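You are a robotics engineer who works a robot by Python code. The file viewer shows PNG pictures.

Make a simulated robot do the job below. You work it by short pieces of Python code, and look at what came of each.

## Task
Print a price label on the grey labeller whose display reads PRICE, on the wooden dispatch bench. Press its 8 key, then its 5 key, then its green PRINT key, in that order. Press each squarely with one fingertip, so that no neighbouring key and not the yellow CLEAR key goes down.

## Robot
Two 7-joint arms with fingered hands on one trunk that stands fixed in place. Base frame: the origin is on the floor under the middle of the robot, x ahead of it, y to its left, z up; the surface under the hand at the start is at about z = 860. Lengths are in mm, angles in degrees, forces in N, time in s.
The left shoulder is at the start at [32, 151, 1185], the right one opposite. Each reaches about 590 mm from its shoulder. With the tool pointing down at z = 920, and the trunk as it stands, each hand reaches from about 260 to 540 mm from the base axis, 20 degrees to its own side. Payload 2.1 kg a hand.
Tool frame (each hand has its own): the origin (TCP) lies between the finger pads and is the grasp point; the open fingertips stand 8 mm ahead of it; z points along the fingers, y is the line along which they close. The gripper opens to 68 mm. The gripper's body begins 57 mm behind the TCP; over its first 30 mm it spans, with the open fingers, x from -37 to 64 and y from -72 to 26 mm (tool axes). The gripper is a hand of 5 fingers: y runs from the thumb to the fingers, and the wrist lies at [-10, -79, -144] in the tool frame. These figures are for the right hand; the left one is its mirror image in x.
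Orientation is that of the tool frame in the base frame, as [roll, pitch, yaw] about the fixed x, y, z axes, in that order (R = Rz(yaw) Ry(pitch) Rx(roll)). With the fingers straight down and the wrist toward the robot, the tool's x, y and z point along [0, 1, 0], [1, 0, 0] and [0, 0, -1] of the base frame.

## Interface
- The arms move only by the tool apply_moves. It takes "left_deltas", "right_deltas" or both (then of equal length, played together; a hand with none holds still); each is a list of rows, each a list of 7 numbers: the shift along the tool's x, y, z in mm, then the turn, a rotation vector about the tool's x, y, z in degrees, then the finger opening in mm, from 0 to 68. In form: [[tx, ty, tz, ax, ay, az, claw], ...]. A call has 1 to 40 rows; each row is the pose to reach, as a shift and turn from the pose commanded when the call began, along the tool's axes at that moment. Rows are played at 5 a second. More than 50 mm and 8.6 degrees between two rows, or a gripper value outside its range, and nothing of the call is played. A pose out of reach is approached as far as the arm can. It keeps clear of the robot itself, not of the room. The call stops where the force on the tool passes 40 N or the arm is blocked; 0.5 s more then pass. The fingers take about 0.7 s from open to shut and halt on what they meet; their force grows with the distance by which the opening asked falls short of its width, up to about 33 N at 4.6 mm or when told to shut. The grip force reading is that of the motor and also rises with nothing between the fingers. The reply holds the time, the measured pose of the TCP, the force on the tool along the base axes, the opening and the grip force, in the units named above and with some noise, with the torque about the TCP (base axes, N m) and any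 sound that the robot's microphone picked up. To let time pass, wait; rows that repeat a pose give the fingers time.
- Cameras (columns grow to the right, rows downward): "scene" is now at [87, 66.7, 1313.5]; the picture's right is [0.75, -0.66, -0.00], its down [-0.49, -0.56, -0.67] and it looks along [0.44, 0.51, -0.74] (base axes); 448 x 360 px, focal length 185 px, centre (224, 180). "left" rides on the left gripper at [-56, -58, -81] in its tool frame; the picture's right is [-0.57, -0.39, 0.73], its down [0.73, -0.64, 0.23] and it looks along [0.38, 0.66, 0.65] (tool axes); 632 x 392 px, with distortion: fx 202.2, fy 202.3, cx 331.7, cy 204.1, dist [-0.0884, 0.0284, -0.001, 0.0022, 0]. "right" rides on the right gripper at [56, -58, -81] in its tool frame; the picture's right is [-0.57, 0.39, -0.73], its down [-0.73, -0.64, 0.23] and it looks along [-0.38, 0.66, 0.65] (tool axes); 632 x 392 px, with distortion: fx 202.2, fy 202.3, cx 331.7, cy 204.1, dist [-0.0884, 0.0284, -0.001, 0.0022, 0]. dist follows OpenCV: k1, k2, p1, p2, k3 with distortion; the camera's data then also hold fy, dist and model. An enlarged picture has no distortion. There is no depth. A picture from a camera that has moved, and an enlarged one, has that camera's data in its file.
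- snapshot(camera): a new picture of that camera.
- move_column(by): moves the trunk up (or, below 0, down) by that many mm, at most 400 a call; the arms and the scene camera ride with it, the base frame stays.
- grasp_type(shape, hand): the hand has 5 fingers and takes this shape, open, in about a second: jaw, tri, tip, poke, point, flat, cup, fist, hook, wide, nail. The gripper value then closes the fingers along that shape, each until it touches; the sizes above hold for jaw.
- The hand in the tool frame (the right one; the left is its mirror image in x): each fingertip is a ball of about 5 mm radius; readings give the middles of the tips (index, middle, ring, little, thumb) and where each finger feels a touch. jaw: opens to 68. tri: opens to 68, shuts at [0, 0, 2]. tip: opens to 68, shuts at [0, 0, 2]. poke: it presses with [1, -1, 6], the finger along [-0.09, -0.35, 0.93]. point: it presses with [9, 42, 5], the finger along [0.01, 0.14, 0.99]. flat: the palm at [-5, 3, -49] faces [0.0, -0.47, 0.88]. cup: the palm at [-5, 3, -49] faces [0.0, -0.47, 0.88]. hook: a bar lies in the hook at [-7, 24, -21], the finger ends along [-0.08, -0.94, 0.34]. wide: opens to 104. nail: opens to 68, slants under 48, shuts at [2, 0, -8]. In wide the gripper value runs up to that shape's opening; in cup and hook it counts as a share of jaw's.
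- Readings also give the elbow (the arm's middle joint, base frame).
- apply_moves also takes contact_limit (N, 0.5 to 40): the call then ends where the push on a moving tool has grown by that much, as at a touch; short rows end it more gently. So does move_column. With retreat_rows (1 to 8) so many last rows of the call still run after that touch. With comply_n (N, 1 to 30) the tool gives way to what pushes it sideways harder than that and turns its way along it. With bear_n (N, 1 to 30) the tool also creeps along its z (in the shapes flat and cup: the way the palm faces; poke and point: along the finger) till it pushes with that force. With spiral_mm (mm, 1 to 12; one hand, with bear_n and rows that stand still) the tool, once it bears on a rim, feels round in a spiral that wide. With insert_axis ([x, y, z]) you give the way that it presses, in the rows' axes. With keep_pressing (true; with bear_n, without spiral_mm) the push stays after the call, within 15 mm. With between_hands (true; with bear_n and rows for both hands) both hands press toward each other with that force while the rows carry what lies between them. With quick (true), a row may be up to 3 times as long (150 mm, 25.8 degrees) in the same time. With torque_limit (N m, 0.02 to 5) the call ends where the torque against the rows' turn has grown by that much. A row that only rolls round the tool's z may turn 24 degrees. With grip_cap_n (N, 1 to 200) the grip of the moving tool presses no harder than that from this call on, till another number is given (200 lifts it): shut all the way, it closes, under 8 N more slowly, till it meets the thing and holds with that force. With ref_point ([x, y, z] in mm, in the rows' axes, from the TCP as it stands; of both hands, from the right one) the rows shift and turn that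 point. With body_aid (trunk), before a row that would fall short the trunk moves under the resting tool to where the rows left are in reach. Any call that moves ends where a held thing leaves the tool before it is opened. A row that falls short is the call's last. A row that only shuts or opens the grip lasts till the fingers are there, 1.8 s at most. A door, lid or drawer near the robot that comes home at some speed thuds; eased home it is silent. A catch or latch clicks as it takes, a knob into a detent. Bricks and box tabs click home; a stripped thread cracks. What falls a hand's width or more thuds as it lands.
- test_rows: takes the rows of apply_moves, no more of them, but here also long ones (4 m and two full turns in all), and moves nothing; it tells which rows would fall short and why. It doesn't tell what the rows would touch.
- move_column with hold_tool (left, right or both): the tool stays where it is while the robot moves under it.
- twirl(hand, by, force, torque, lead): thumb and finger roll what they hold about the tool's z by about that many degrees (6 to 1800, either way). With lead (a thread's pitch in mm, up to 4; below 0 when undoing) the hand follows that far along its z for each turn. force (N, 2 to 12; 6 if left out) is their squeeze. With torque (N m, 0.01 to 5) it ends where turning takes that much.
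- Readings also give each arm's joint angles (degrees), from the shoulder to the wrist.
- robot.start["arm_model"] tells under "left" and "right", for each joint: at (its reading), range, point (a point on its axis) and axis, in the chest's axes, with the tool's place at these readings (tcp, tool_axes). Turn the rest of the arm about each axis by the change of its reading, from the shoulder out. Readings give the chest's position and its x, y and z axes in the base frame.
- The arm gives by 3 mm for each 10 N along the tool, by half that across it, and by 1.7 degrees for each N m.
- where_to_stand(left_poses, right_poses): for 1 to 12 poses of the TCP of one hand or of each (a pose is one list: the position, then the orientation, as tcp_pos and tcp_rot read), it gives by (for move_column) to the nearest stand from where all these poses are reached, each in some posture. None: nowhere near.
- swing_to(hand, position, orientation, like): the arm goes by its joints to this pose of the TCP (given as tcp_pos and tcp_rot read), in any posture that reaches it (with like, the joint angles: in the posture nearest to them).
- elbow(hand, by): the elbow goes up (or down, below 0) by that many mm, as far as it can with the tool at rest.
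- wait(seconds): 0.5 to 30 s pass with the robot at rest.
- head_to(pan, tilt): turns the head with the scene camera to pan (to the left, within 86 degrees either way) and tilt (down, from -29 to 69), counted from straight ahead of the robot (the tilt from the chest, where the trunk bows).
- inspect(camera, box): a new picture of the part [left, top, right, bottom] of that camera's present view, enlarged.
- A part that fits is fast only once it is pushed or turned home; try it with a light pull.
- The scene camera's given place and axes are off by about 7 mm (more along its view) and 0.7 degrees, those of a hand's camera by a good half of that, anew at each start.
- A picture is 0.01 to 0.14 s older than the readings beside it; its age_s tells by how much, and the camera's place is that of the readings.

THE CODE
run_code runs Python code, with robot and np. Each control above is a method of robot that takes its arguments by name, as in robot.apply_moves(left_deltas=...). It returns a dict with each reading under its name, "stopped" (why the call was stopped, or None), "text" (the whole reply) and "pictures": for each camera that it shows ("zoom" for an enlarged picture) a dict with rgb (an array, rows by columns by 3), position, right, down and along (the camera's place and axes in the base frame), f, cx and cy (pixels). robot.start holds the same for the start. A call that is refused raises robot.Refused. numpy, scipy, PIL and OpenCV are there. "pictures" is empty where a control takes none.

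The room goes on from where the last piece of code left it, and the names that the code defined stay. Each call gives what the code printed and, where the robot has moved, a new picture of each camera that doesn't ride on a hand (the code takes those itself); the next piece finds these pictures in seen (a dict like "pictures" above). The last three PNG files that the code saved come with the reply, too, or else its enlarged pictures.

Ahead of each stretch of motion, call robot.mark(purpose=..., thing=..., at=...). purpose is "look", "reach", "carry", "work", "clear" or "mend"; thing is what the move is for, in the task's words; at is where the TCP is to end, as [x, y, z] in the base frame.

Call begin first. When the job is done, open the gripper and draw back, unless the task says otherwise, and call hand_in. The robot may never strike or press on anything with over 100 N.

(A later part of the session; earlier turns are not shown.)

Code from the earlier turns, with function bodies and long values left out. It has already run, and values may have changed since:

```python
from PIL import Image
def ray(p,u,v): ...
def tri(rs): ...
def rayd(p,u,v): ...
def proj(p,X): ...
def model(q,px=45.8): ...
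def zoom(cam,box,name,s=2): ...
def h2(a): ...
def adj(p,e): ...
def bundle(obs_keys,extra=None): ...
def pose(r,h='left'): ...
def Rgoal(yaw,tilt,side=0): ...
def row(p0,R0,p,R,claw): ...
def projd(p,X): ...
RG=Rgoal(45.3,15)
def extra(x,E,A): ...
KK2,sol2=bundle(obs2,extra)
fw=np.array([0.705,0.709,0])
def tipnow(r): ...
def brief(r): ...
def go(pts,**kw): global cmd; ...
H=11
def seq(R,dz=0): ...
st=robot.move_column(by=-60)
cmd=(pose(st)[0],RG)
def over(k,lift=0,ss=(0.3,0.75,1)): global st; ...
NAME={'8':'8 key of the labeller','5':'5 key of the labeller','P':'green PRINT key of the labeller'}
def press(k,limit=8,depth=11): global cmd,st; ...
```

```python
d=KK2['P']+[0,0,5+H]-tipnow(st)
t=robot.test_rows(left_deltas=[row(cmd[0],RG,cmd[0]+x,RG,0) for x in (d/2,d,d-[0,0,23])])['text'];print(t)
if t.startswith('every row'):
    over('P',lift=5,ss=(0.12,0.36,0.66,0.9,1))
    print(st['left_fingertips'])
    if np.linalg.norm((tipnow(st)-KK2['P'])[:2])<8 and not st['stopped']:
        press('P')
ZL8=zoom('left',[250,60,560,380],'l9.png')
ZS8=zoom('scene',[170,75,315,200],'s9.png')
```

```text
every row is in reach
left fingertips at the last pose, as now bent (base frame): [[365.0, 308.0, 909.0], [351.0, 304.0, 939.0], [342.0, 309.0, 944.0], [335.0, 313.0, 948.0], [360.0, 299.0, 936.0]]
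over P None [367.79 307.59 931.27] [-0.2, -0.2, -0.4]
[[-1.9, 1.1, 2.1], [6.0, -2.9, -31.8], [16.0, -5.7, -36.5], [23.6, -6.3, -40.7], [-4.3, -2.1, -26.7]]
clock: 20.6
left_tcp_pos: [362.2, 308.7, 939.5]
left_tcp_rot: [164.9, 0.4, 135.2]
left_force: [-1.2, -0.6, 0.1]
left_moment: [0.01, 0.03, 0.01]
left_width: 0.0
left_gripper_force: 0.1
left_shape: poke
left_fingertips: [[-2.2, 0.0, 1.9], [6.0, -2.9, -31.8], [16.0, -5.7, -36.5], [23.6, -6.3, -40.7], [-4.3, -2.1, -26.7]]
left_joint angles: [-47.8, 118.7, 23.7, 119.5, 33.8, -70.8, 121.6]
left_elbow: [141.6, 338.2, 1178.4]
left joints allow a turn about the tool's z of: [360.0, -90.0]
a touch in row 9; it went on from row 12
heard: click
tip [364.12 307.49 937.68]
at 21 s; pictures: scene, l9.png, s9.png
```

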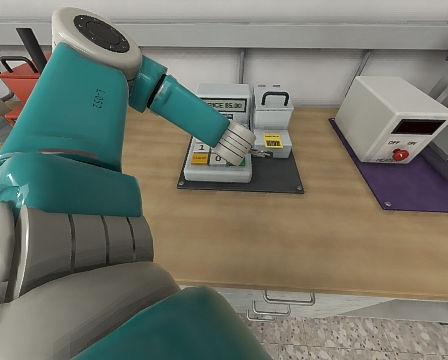

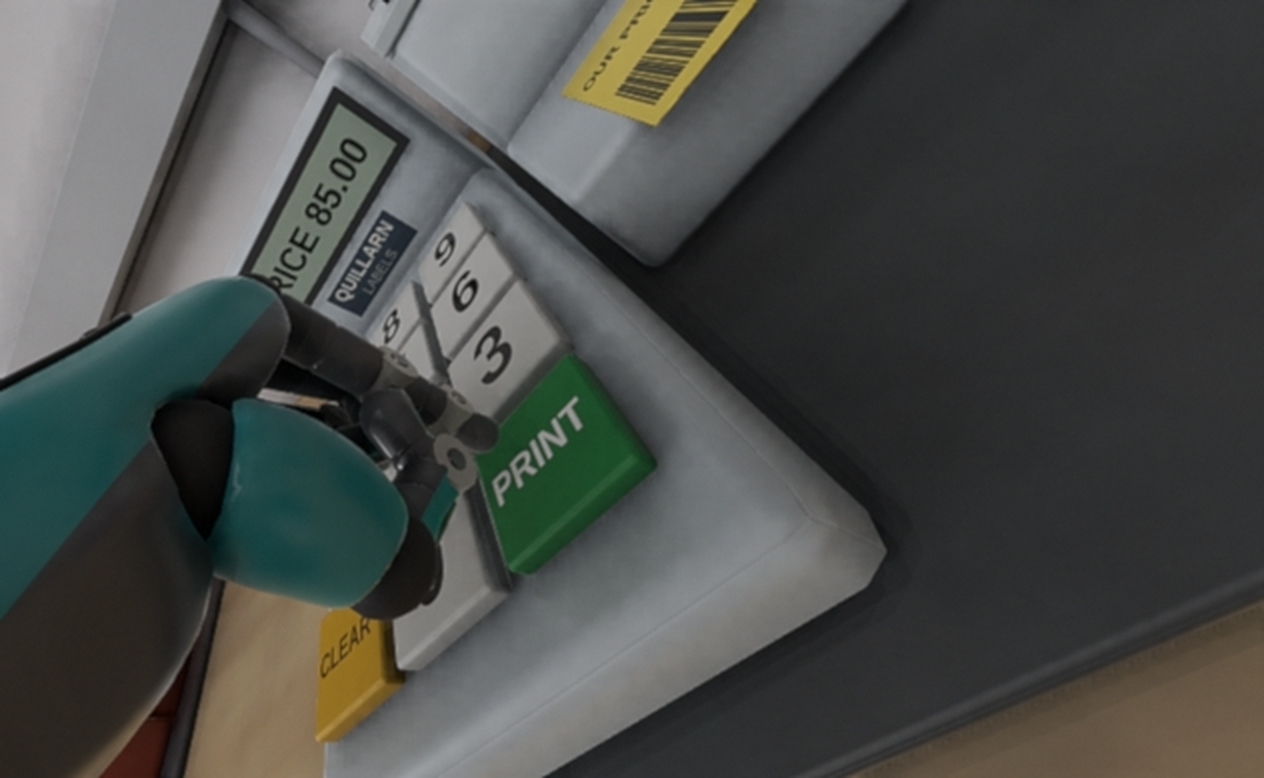

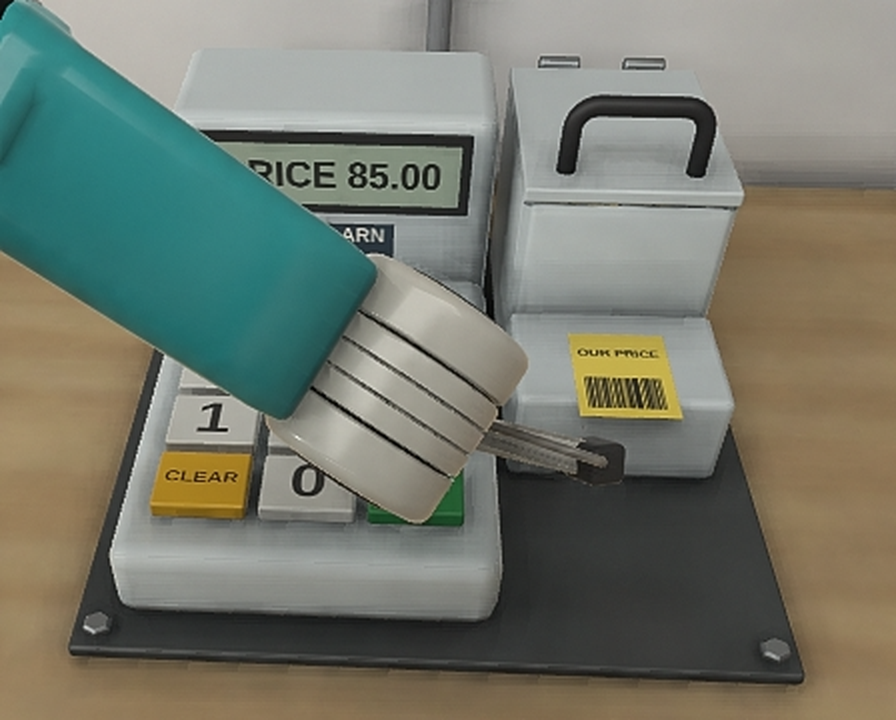

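```python
a=cmd[0];b=a+np.array([-45,10,160]);c=a+[0,0,90]
ss=(0.1,0.3,0.52,0.74,0.92,1)
cl=(0,0,30,68,68,68)
rows=[row(a,RG,(1-s)**2*a+2*s*(1-s)*c+s*s*b,RG,w) for s,w in zip(ss,cl)]
t=robot.test_rows(left_deltas=rows)['text'];print(t)
if t.startswith('every row'):
    robot.mark(purpose='clear',thing='labeller',at=[float(v) for v in b])
    st=robot.apply_moves(left_deltas=rows);brief(st)
    ZS9=zoom('scene',[170,75,315,200],'s10.png')
    p=robot.snapshot(camera='left')['pictures']['left']
    Image.fromarray(p['rgb']).resize((1264,784),Image.LANCZOS).save('l10.png')
```

```text
every row is in reach
left fingertips at the last pose, as now bent (base frame): [[318.0, 318.0, 1096.0], [305.0, 315.0, 1127.0], [295.0, 320.0, 1132.0], [288.0, 324.0, 1136.0], [313.0, 310.0, 1124.0]]
clock: 22.3
left_tcp_pos: [318.2, 318.8, 1097.2]
left_tcp_rot: [164.9, 0.4, 135.2]
left_force: [-0.3, -0.5, 0.6]
left_moment: [0.02, 0.0, -0.02]
left_width: 0.0
left_gripper_force: 0.1
left_shape: poke
left_fingertips: [[-2.1, -0.8, 1.3], [6.0, -2.9, -31.8], [16.0, -5.7, -36.5], [23.6, -6.3, -40.7], [-4.3, -2.1, -26.7]]
left_joint angles: [1.4, 103.0, 23.3, 128.1, 60.6, -92.6, 83.3]
left_elbow: [66.9, 361.3, 1182.4]
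left joints allow a turn about the tool's z of: [220.0, -110.0]
tip [ 319.39  317.01 1095.75]
at 22 s; pictures: scene, s10.png, l10.png
```

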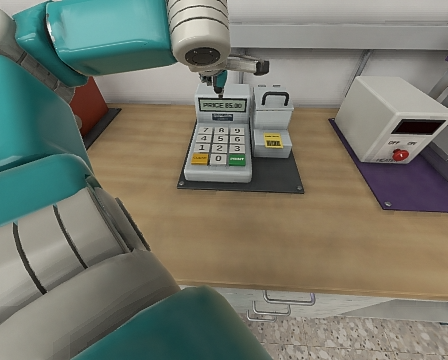

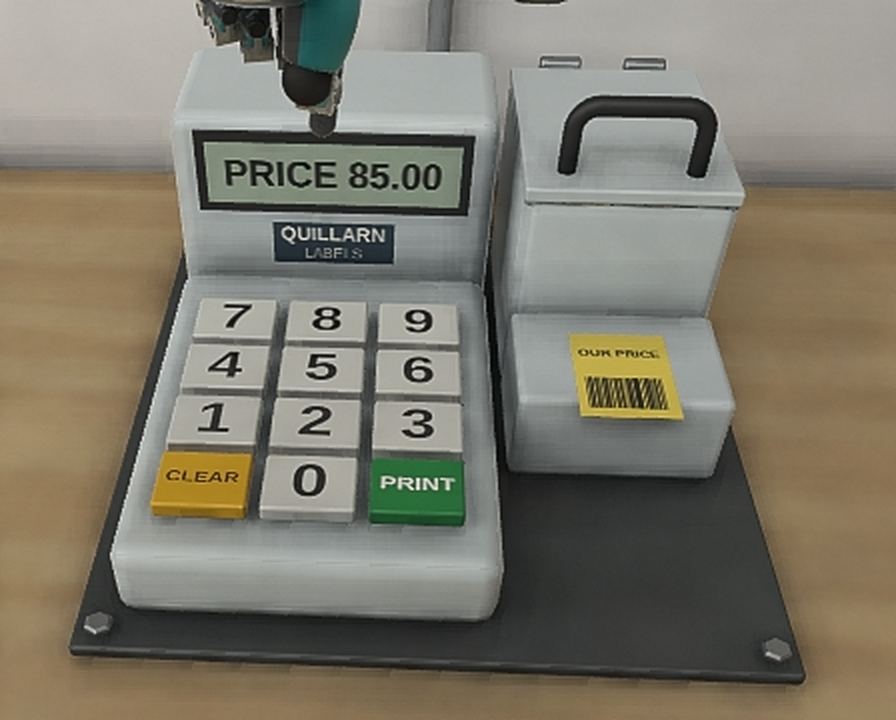

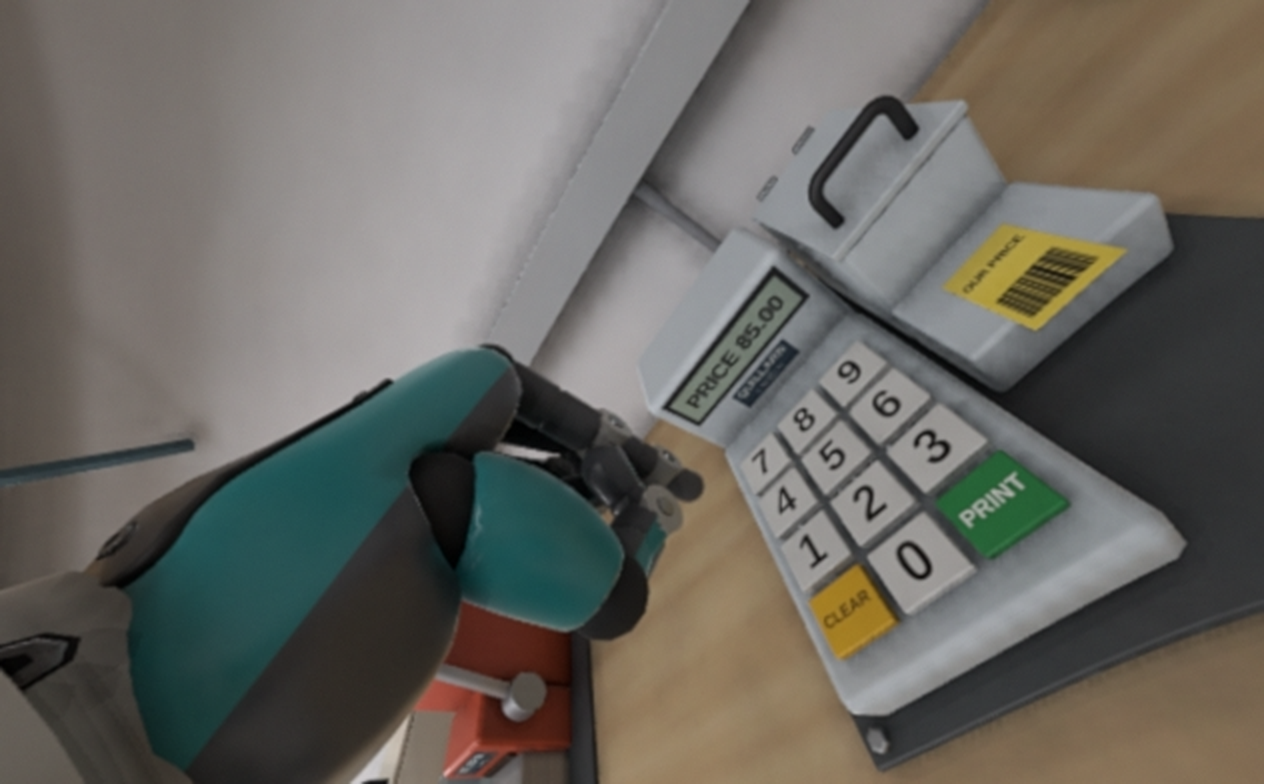

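```python
robot.mark(purpose='clear',thing='labeller',at=[float(v) for v in pose(st)[0]])
st=robot.grasp_type(shape='jaw',hand='left');brief(st)
ZS10=zoom('scene',[170,65,315,200],'s11.png')
```

```text
clock: 23.2
left_tcp_pos: [318.3, 318.8, 1097.0]
left_tcp_rot: [164.9, 0.4, 135.2]
left_force: [-0.3, 0.7, 0.3]
left_moment: [0.02, -0.02, -0.01]
left_width: 62.6
left_gripper_force: 0.0
left_shape: jaw
left_fingertips: [[-3.1, 35.9, 2.4], [7.1, 34.5, 1.9], [18.3, 32.8, 1.0], [28.2, 30.0, -8.3], [-0.1, -36.8, 2.0]]
left_joint angles: [1.4, 103.0, 23.2, 128.2, 60.5, -92.6, 83.4]
left_elbow: [66.9, 361.3, 1182.4]
tip [ 345.33  341.69 1104.06]
at 23 s; pictures: scene, s11.png
```

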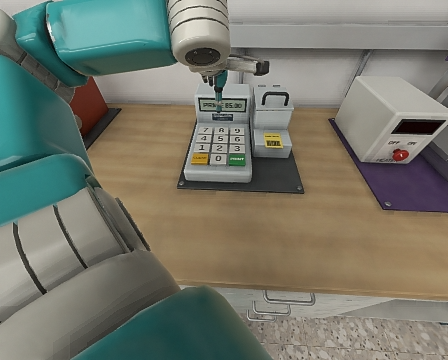

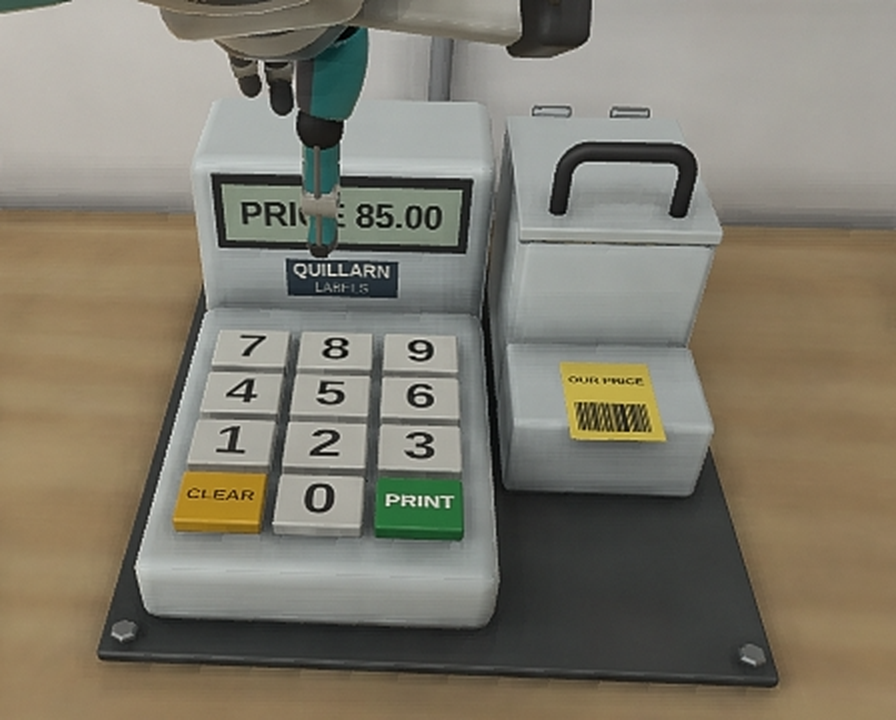

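Request:
hand_in()

```text
Handed in.
```

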